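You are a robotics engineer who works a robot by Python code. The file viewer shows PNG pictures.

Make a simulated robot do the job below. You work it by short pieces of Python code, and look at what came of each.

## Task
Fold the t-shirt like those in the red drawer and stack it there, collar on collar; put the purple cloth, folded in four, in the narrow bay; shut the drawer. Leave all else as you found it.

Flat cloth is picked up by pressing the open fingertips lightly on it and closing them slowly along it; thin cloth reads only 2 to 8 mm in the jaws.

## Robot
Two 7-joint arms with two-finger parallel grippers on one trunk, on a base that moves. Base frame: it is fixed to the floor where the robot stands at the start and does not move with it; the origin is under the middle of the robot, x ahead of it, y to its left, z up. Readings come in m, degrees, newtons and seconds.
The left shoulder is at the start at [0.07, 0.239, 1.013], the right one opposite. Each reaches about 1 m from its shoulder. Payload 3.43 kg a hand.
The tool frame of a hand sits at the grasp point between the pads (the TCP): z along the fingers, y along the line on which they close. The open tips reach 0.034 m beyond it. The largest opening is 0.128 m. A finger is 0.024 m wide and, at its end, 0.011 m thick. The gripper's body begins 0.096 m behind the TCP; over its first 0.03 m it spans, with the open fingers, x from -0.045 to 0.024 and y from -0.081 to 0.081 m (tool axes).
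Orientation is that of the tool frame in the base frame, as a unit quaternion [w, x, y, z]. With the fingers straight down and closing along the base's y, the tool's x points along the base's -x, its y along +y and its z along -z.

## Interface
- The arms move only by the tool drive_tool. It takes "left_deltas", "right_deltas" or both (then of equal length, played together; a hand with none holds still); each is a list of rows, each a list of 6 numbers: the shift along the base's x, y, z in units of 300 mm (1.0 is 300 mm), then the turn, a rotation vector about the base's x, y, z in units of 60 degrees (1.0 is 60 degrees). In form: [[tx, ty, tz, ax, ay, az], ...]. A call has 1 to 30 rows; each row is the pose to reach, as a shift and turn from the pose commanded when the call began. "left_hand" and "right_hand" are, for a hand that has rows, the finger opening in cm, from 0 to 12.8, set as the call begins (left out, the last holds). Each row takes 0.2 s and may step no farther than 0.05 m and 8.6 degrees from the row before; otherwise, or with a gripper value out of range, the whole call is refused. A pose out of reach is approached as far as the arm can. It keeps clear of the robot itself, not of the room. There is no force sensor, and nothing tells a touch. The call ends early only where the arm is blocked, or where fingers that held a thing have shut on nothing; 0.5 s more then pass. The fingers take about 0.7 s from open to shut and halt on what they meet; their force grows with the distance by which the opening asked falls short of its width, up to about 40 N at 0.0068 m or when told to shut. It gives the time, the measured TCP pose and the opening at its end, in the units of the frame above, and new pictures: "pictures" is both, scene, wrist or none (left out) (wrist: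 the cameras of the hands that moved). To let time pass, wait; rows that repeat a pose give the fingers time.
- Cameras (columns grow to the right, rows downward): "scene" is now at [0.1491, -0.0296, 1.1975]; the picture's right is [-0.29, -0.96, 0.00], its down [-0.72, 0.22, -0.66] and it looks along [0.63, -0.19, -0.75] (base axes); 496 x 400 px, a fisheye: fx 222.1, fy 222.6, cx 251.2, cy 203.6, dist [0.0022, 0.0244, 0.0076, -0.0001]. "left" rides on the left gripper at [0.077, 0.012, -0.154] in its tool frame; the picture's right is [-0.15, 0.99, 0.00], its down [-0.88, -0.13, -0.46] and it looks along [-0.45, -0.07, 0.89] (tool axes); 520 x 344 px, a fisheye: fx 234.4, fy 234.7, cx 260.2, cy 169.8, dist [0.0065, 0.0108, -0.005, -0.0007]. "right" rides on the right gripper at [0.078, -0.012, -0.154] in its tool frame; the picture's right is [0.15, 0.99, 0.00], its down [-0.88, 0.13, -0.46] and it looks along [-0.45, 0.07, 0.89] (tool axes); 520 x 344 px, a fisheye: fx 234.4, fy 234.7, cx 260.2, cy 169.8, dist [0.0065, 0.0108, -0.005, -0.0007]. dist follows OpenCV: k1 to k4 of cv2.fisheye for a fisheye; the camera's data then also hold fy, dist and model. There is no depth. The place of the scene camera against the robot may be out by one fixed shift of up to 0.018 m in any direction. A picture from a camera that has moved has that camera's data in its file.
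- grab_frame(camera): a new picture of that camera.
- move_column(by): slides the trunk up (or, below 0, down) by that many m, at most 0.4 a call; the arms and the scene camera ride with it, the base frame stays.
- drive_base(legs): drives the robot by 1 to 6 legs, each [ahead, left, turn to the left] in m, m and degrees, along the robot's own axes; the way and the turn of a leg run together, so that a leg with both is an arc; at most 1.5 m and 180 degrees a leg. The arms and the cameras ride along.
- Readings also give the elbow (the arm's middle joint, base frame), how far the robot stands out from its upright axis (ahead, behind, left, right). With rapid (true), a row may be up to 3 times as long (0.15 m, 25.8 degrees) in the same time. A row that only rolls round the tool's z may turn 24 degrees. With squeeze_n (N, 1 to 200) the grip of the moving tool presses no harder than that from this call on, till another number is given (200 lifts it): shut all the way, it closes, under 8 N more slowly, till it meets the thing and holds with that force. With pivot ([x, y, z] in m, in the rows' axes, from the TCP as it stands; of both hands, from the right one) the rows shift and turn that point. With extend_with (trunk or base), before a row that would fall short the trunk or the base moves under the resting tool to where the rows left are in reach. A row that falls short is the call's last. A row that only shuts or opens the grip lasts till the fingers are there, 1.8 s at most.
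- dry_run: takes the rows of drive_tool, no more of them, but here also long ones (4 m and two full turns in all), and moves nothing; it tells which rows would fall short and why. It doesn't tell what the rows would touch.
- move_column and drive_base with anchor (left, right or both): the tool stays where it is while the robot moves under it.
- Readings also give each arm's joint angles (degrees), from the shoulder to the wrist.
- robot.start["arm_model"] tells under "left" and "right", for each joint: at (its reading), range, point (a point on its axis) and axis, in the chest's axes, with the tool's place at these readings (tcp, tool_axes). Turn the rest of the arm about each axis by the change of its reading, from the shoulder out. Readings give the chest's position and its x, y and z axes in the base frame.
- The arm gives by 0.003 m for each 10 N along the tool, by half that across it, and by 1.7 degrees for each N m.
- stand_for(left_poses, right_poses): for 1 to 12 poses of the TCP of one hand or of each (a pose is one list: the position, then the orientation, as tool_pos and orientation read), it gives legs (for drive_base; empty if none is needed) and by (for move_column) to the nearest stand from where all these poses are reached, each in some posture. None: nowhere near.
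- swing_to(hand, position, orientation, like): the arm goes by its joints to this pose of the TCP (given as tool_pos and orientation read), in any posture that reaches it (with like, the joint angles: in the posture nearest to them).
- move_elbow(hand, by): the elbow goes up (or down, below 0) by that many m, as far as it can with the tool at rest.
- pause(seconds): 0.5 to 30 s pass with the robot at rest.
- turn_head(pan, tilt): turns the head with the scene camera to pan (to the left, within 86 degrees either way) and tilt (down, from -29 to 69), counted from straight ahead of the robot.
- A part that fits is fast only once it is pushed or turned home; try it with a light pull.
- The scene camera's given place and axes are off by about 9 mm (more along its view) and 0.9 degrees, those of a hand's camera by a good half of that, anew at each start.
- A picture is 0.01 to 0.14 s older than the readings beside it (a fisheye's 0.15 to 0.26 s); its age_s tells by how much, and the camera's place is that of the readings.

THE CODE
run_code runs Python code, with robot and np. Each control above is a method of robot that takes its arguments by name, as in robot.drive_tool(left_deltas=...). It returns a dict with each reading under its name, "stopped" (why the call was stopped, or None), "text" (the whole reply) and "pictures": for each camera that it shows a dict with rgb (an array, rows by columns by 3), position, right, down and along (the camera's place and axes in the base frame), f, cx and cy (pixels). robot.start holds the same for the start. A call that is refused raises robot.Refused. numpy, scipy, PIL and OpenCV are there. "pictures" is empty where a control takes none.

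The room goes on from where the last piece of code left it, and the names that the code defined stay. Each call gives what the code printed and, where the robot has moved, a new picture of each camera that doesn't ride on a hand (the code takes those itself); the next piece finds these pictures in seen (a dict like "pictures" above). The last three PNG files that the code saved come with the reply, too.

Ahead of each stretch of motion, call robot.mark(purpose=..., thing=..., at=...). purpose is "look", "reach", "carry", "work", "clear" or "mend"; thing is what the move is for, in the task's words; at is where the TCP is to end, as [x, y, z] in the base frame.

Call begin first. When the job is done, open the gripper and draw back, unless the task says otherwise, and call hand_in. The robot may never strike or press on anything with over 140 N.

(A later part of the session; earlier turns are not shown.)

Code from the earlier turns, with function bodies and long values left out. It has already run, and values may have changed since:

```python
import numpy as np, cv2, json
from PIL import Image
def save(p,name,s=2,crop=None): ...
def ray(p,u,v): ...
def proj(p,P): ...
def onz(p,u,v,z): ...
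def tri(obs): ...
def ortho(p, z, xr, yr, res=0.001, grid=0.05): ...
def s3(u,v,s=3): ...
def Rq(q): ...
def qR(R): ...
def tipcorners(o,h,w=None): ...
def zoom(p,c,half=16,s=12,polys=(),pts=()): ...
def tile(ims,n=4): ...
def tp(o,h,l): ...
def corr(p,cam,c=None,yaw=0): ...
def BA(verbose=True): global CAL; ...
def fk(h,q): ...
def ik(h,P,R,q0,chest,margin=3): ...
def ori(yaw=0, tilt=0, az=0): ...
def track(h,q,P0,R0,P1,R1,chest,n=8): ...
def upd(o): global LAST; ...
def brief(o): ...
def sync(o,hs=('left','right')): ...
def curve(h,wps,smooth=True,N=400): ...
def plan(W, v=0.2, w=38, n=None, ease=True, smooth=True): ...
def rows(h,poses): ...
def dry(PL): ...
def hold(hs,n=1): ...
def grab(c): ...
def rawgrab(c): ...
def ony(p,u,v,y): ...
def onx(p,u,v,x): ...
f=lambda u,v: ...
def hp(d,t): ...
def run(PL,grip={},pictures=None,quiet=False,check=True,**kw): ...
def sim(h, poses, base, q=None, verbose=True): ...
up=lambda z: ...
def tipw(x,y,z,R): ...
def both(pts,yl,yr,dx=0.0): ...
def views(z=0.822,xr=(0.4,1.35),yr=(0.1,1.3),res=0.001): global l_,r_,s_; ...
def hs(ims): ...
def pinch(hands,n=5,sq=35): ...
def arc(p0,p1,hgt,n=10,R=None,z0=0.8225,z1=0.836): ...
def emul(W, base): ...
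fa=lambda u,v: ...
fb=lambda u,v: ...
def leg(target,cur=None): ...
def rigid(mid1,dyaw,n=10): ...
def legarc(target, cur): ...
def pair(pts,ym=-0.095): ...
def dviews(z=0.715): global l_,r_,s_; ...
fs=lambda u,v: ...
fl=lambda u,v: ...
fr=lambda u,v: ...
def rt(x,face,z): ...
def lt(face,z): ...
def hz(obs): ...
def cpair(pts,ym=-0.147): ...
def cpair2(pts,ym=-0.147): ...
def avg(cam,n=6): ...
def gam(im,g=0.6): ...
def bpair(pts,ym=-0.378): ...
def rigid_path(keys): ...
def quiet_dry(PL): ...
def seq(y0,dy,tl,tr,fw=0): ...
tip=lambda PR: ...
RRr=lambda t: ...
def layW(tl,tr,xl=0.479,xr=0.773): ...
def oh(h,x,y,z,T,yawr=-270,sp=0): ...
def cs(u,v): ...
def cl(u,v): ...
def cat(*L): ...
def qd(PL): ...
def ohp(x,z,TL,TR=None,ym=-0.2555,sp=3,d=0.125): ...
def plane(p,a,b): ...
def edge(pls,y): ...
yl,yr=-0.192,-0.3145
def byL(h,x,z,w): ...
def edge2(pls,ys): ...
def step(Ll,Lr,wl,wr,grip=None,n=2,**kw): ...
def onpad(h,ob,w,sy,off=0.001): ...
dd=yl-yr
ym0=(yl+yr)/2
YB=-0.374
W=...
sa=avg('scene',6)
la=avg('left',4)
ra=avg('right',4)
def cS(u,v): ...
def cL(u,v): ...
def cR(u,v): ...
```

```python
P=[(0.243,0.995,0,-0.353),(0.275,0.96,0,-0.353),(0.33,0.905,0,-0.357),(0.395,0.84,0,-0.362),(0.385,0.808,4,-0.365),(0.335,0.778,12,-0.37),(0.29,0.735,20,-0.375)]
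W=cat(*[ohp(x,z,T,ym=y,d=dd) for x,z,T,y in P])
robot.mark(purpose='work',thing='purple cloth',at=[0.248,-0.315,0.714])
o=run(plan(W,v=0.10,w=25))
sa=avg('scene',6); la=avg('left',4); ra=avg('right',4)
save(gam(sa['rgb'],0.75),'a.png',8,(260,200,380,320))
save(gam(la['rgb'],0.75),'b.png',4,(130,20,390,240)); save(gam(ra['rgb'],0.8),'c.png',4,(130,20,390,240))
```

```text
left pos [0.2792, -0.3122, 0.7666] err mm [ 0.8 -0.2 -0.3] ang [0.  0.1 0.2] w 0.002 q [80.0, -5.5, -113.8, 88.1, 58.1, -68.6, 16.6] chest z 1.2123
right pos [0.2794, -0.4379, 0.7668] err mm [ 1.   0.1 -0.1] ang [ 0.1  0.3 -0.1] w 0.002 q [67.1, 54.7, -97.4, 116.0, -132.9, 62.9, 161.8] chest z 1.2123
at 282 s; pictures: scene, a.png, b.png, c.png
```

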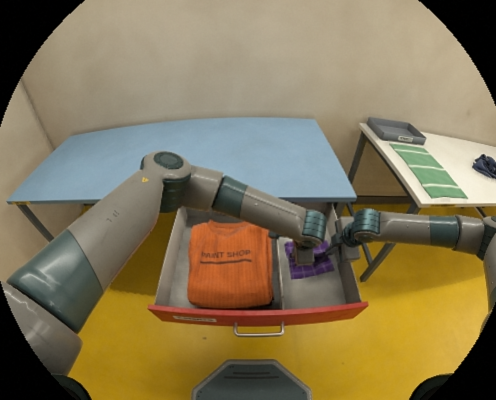

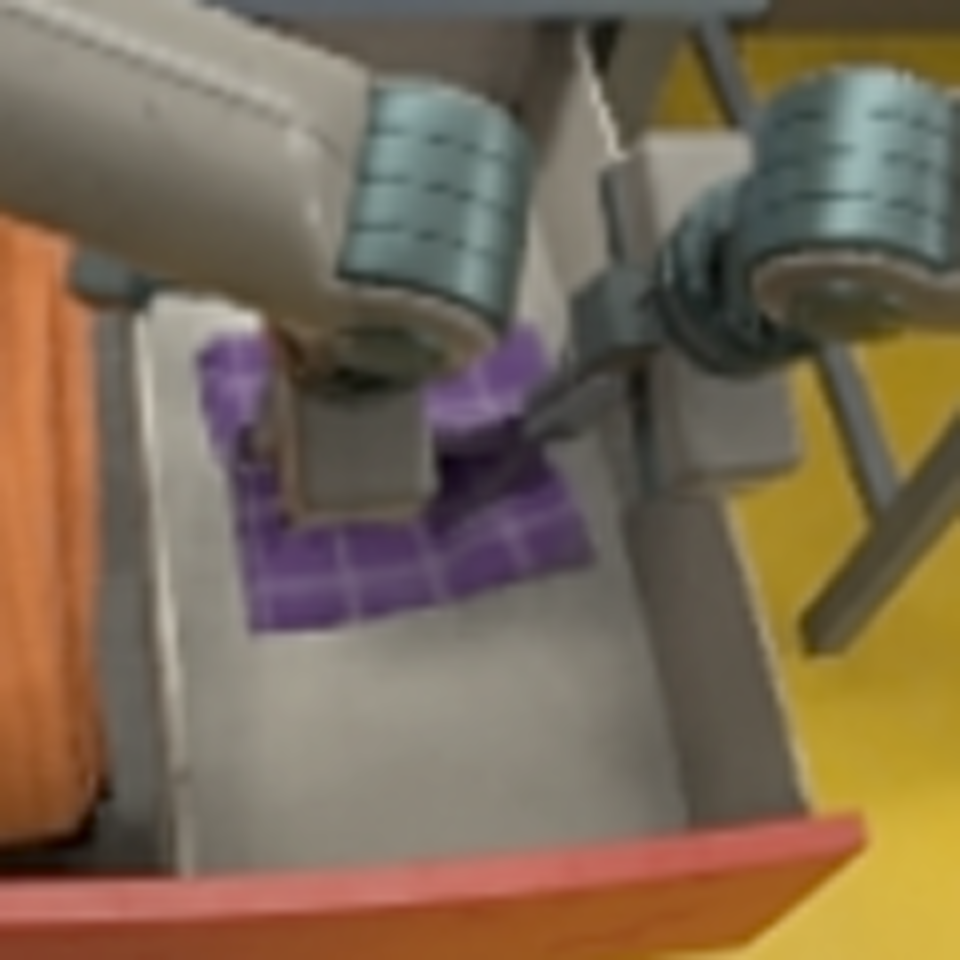

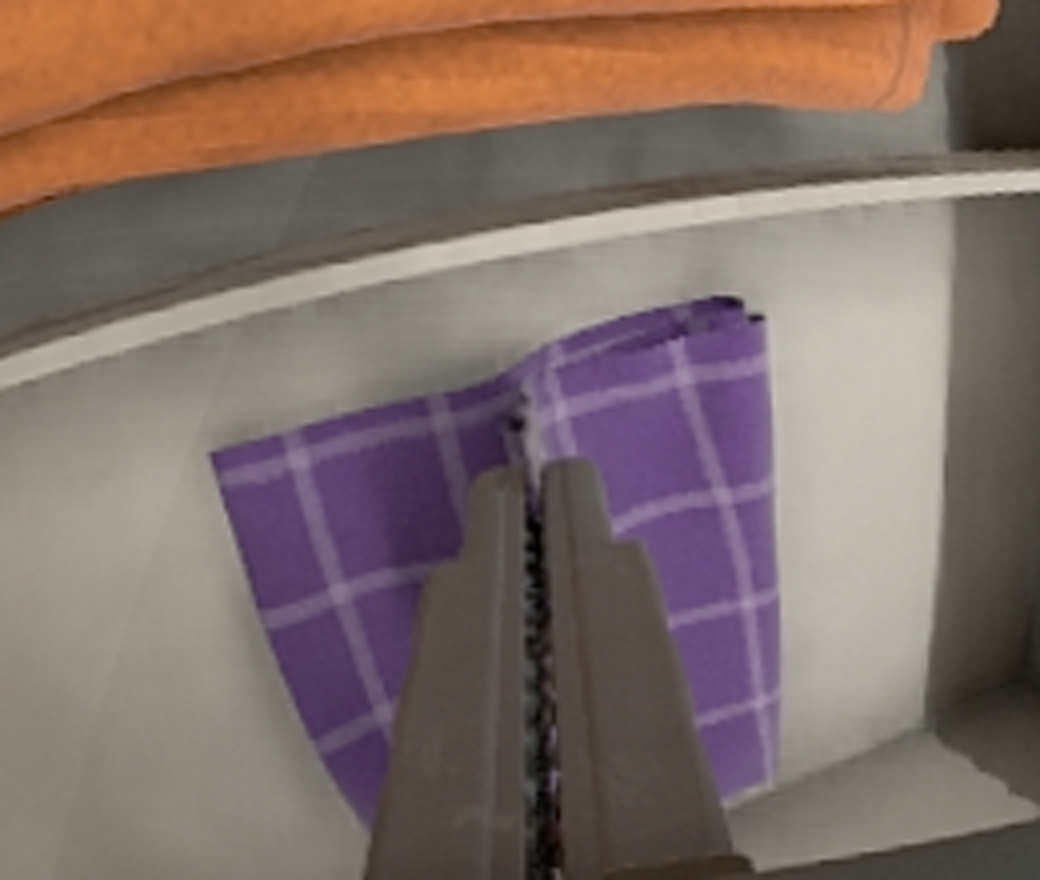

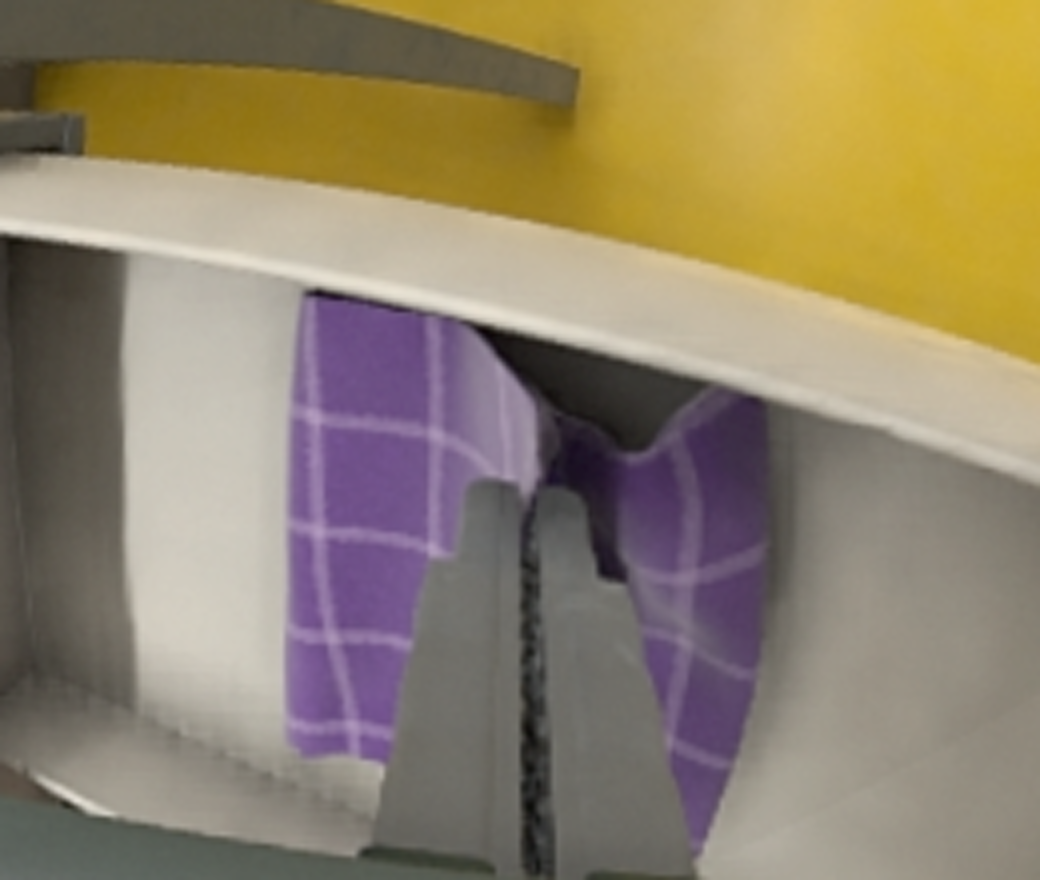

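```python
sa=avg('scene',10); la=avg('left',8); ra=avg('right',8)
Image.fromarray(gam(ortho(la,0.668,(0.17,0.47),(-0.52,-0.22),0.00033),0.7)).save('a.png')
Image.fromarray(gam(ortho(ra,0.668,(0.17,0.47),(-0.52,-0.22),0.00033),0.7)).save('b.png')
Image.fromarray(gam(ortho(sa,0.668,(0.17,0.47),(-0.52,-0.22),0.00033),0.6)).save('c.png')
```

```text
at 282 s; pictures: a.png, b.png, c.png
```

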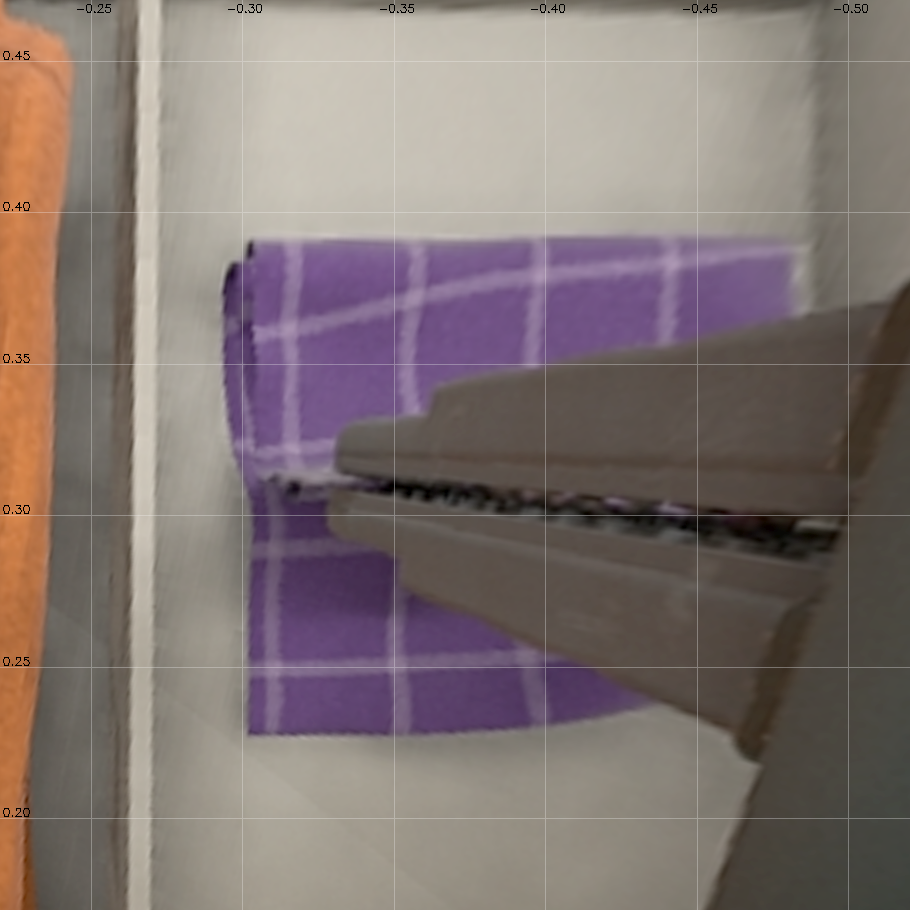

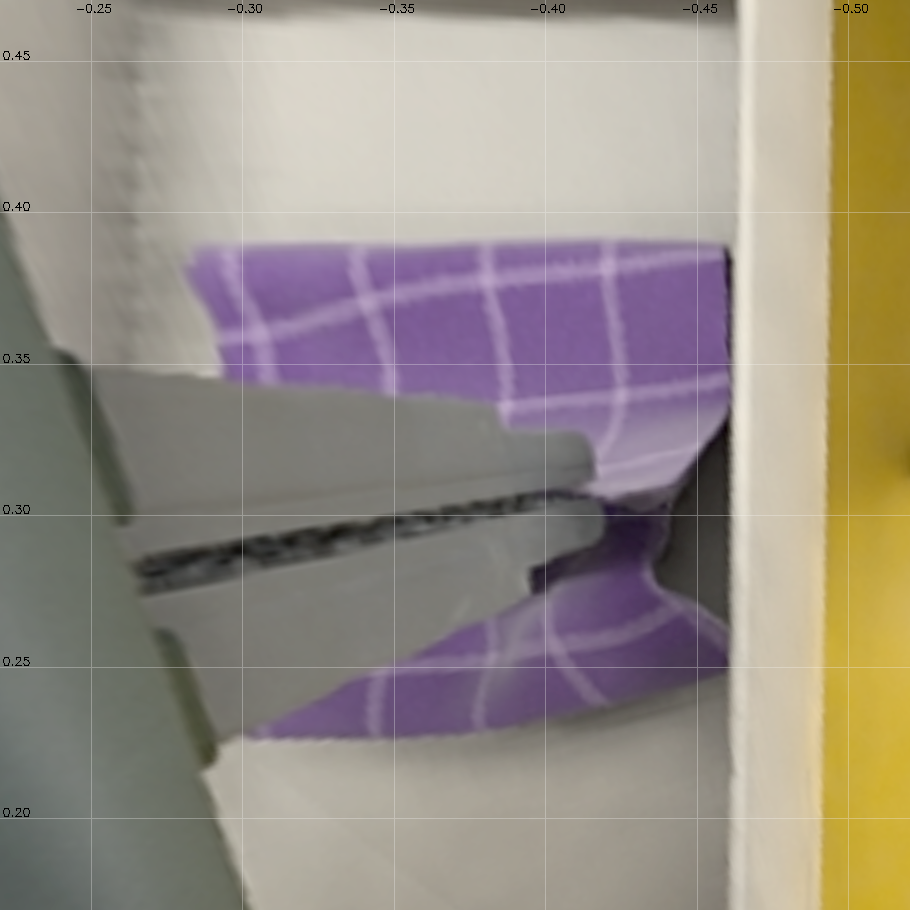

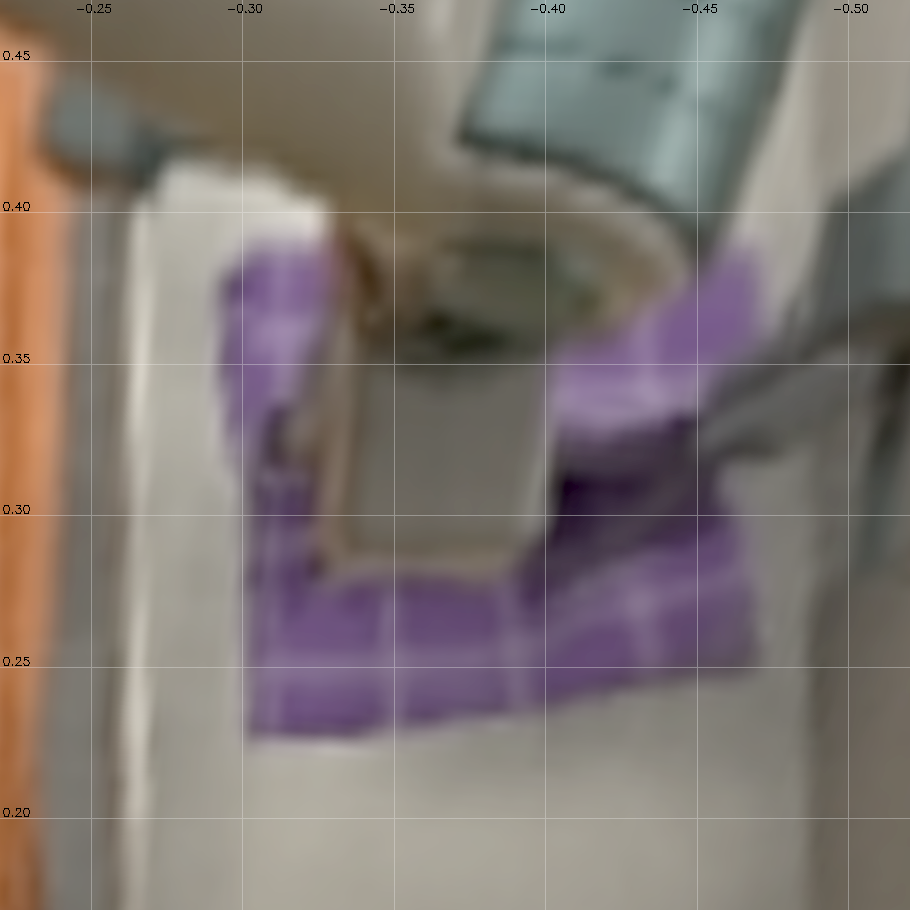

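```python
P=[(0.335,0.785,11,-0.368),(0.385,0.84,4,-0.358),(0.412,0.905,0,-0.35)]
W=cat(*[ohp(x,z,T,ym=y,d=dd) for x,z,T,y in P])
robot.mark(purpose='mend',thing='purple cloth',at=[float(x) for x in W['left'][-1][0]])
o=run(plan(W,v=0.11,w=25))
def bayviews():
    global sa,la,ra
    sa=avg('scene',8); la=avg('left',5); ra=avg('right',5)
    save(gam(sa['rgb'],0.7),'a.png',8,(260,190,380,310))
    Image.fromarray(np.hstack([gam(ortho(p,0.668,(0.17,0.47),(-0.52,-0.24),0.0005),0.7) for p in(la,ra)])).save('b.png')
    Image.fromarray(np.vstack([cv2.resize(gam(p['rgb'][10:250,90:430],0.75),None,fx=3,fy=3,interpolation=cv2.INTER_CUBIC) for p in(la,ra)])).save('c.png')
bayviews()
```

```text
left pos [0.4129, -0.2877, 0.9385] err mm [ 0.9 -0.7 -0.5] ang [ 0.2 -0.2  0.2] w 0.002 q [90.3, -6.2, -97.3, 54.6, 95.4, -81.5, -28.7] chest z 1.2113
right pos [0.4127, -0.4127, 0.9381] err mm [ 0.7  0.3 -0.9] ang [-0.2  0.  -0.2] w 0.002 q [87.9, 37.9, -91.7, 82.8, -89.6, 84.8, 134.2] chest z 1.2113
at 285 s; pictures: scene, a.png, b.png, c.png
```

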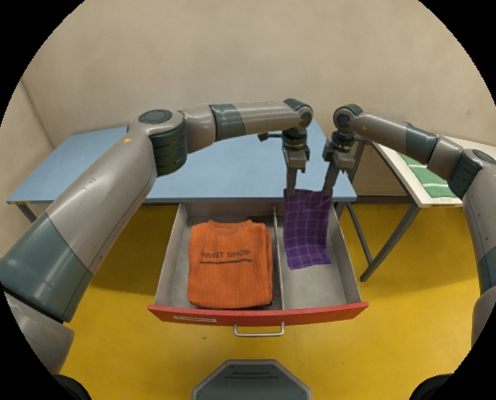

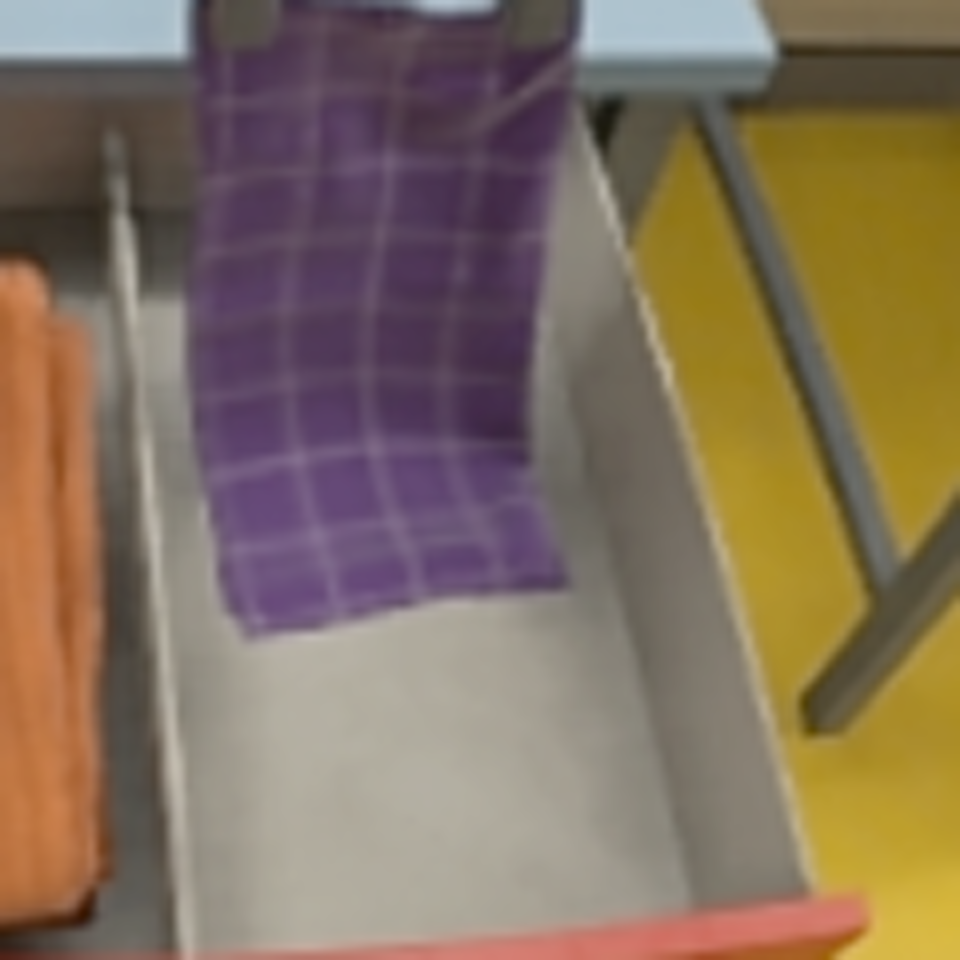

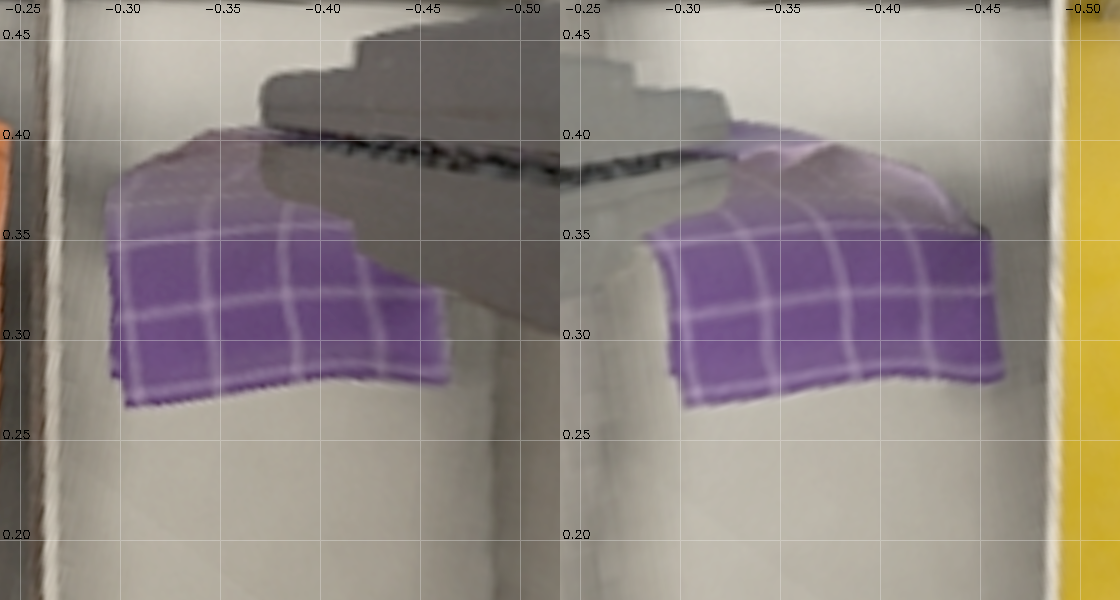

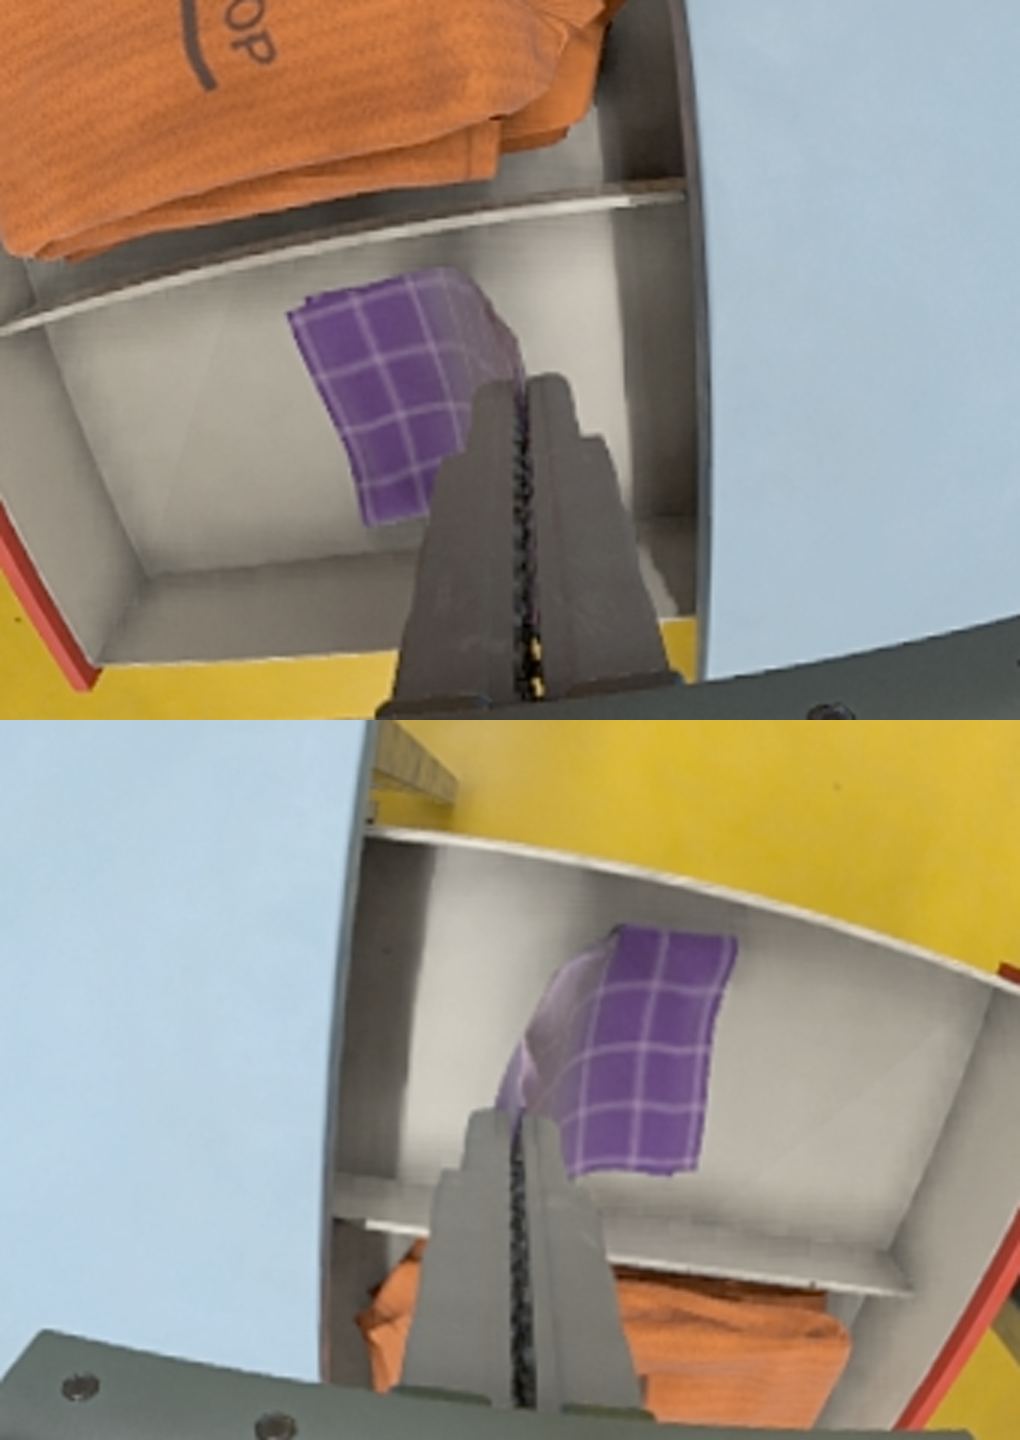

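```python
P=[(0.437,0.86,0,-0.36),(0.449,0.826,0,-0.368),(0.43,0.803,4,-0.373),(0.375,0.783,11,-0.378),(0.322,0.742,18,-0.381)]
W=cat(*[ohp(x,z,T,ym=y,d=dd) for x,z,T,y in P])
robot.mark(purpose='work',thing='purple cloth',at=[0.28,-0.32,0.714])
o=run(plan(W,v=0.09,w=25))
bayviews()
```

```text
left pos [0.3124, -0.317, 0.7737] err mm [ 0.9  1.  -0.6] ang [-0.   0.1  0.3] w 0.002 q [82.0, -6.5, -114.0, 81.3, 64.9, -64.8, 9.6] chest z 1.2115
right pos [0.3124, -0.4438, 0.7739] err mm [ 0.9  0.2 -0.4] ang [0.  0.2 0.1] w 0.002 q [70.5, 52.7, -97.8, 109.9, -125.8, 61.8, 156.0] chest z 1.2115
at 289 s; pictures: scene, a.png, b.png, c.png
```

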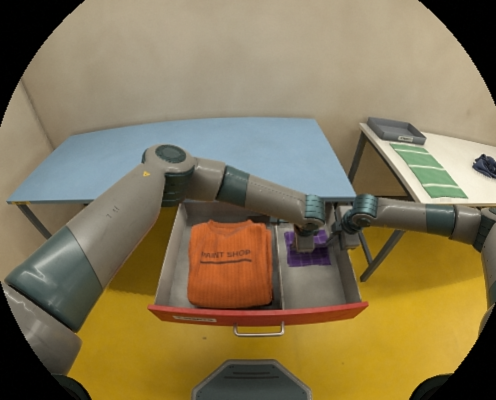

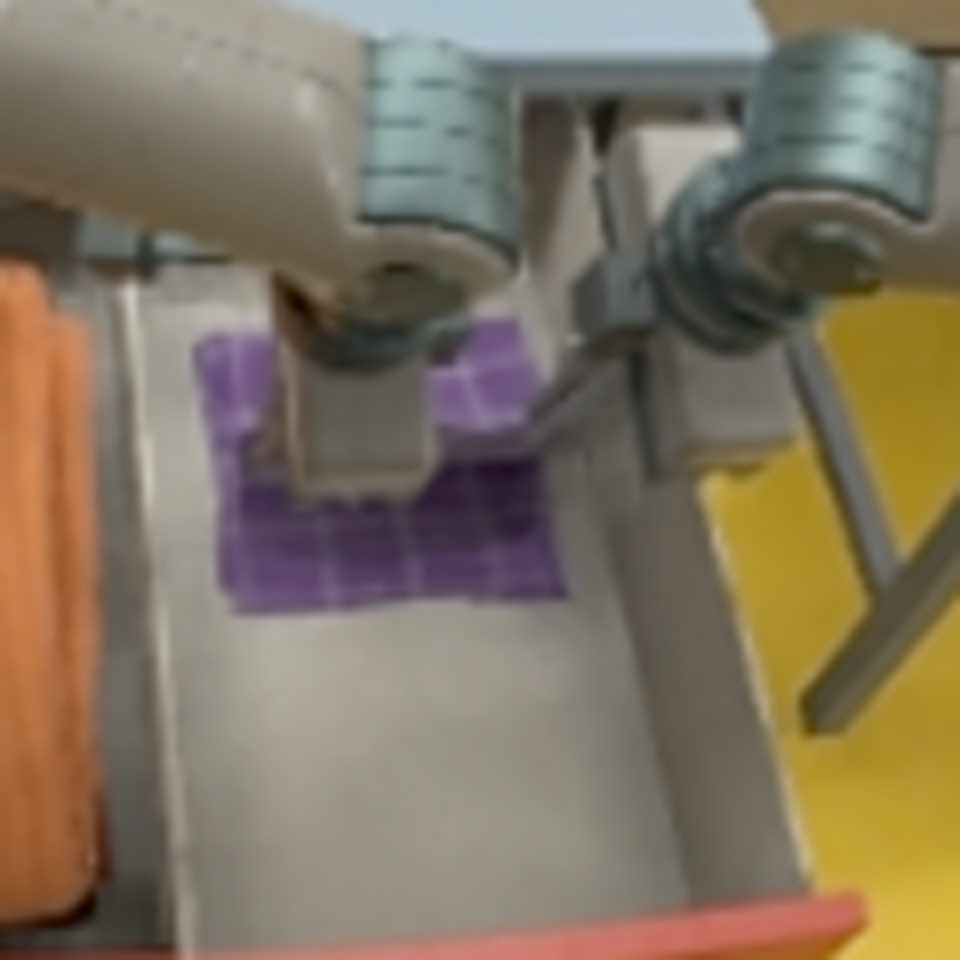

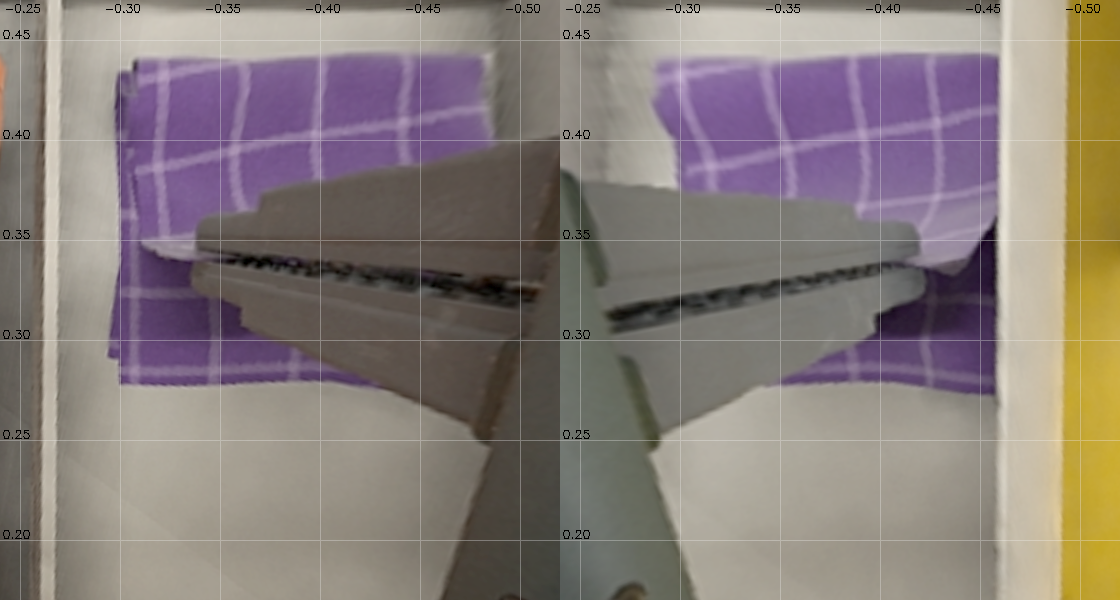

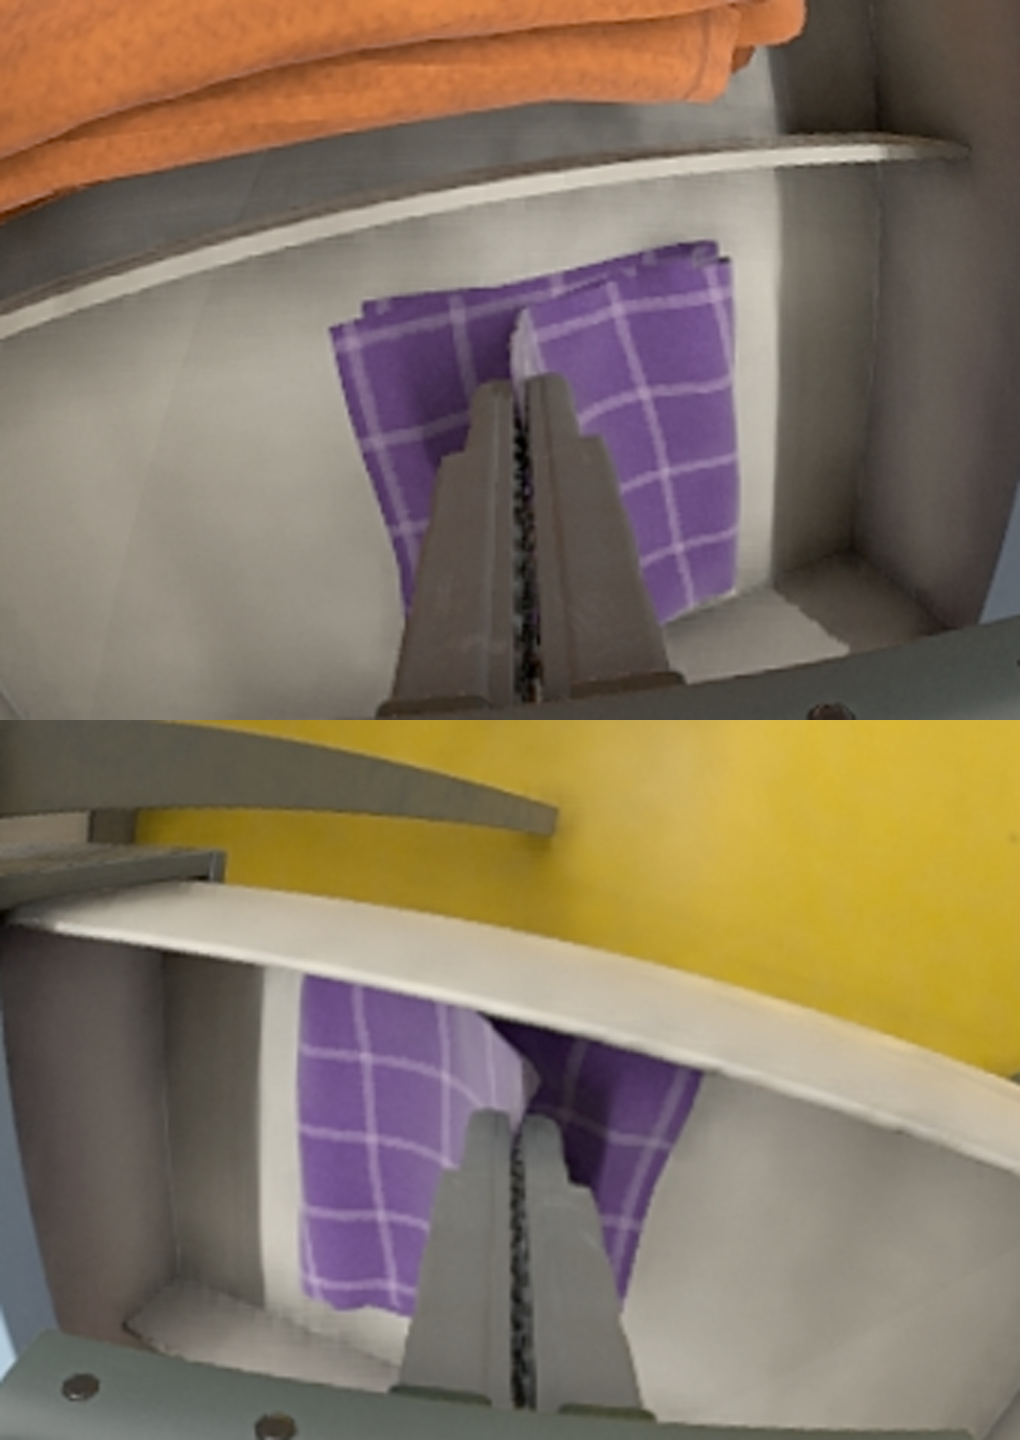

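```python
def pr(x,z,T,y,sk=0.0):
    return {'left':oh('left',x+sk/2,y+dd/2,z,T,-270,3),'right':oh('right',x-sk/2,y-dd/2,z,T,-270,3)}
P=[(0.372,0.787,12,-0.378,0),(0.42,0.829,7,-0.374,0.004),(0.451,0.823,6,-0.372,0.01),(0.42,0.798,10,-0.375,0.01),(0.37,0.749,15,-0.378,0.01),(0.328,0.709,19,-0.38,0.008)]
W=cat(*[pr(*p) for p in P])
robot.mark(purpose='mend',thing='purple cloth',at=[0.285,-0.32,0.714])
o=run(plan(W,v=0.10,w=25))
bayviews()
```

```text
left pos [0.3216, -0.3161, 0.7404] err mm [ 0.7  0.9 -0.7] ang [-0.2  0.3  0.2] w 0.002 q [79.2, -7.5, -116.5, 77.0, 62.7, -61.6, 9.0] chest z 1.2124
right pos [0.3136, -0.4429, 0.74] err mm [ 0.7  0.1 -1.1] ang [0.  0.4 0.1] w 0.002 q [67.7, 51.3, -99.3, 107.0, -129.8, 58.3, 157.5] chest z 1.2124
at 293 s; pictures: scene, a.png, b.png, c.png
```

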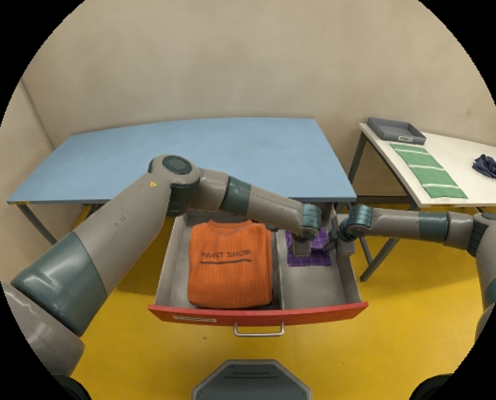

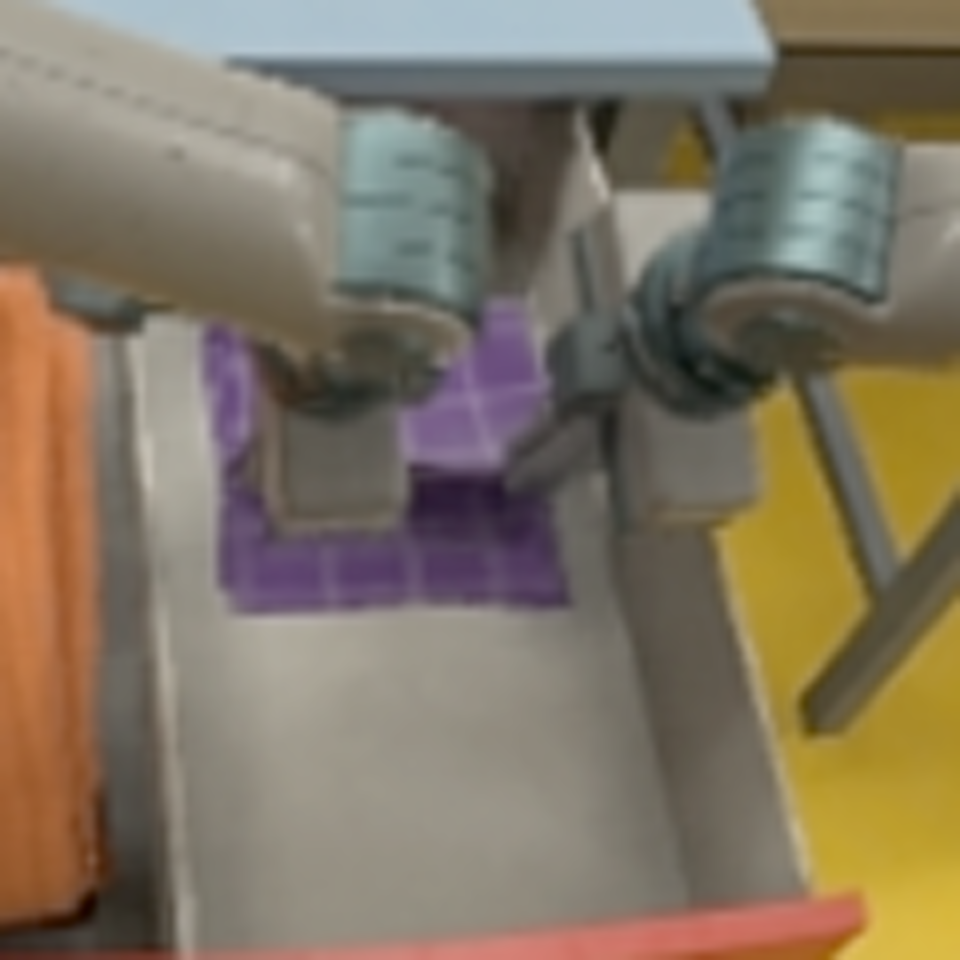

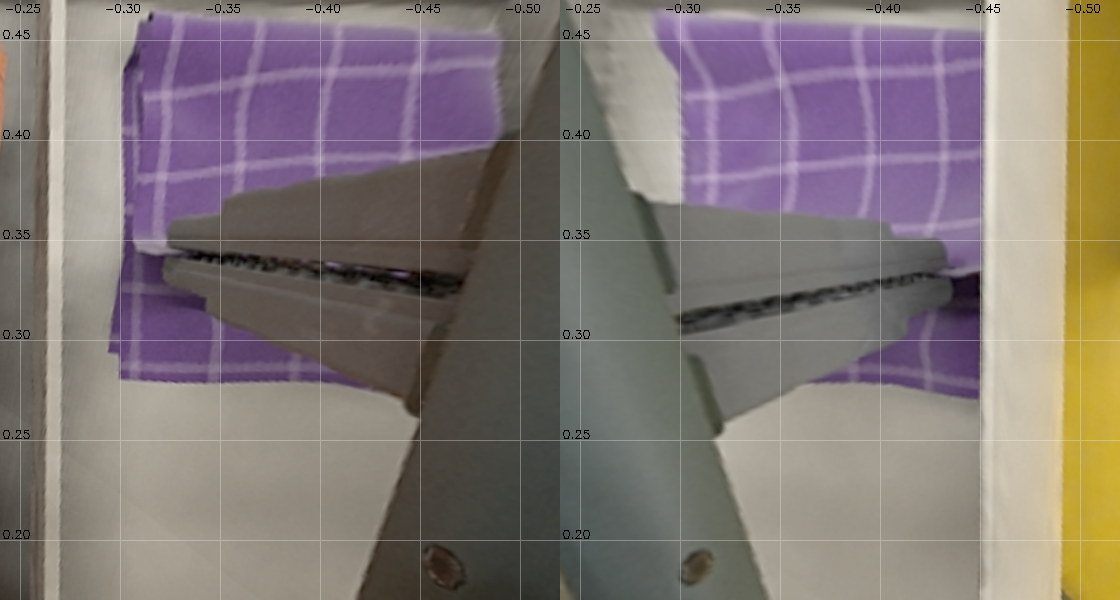

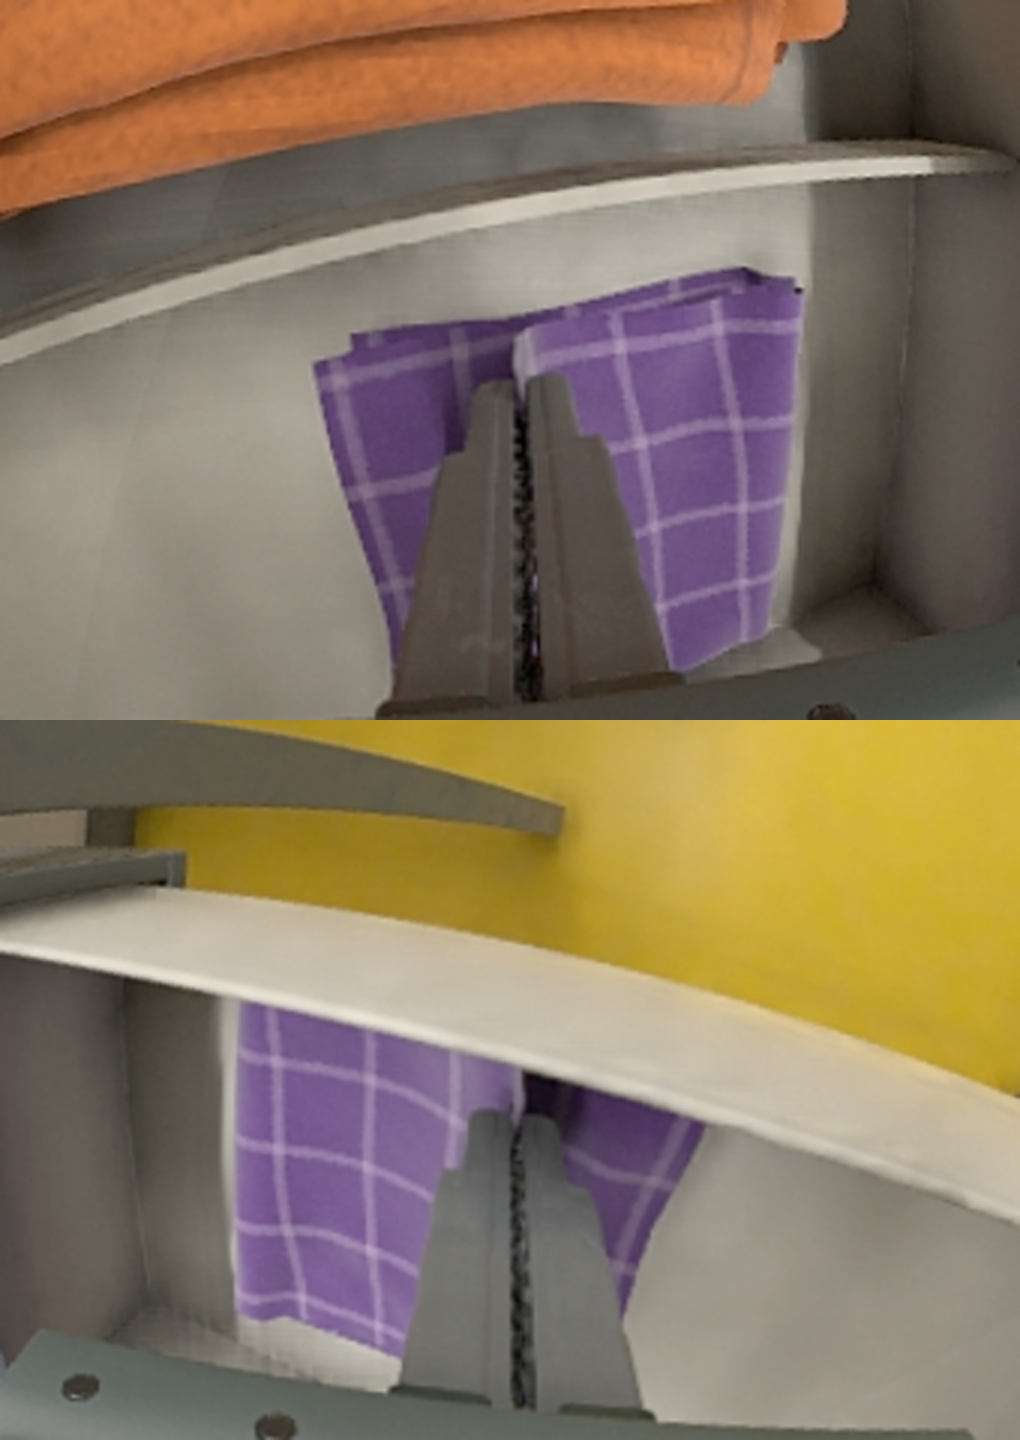

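```python
W=cat(pr(0.311,0.694,23,-0.3785,0.006),pr(0.299,0.6845,26,-0.378,0.007))
robot.mark(purpose='work',thing='purple cloth',at=[float(x) for x in W['left'][-1][0]])
o=run(plan(W,v=0.06,w=20))
bayviews()
```

```text
left pos [0.288, -0.3141, 0.7142] err mm [ 0.4  0.9 -0.8] ang [-0.  -0.2  0.1] w 0.002 q [76.7, -8.6, -120.9, 83.8, 49.0, -65.1, 22.9] chest z 1.2117
right pos [0.2806, -0.4408, 0.7144] err mm [-0.   0.2 -0.6] ang [ 0.1 -0.2  0.1] w 0.002 q [56.1, 54.1, -93.3, 113.2, -148.0, 58.5, 165.2] chest z 1.2117
at 296 s; pictures: scene, a.png, b.png, c.png
```

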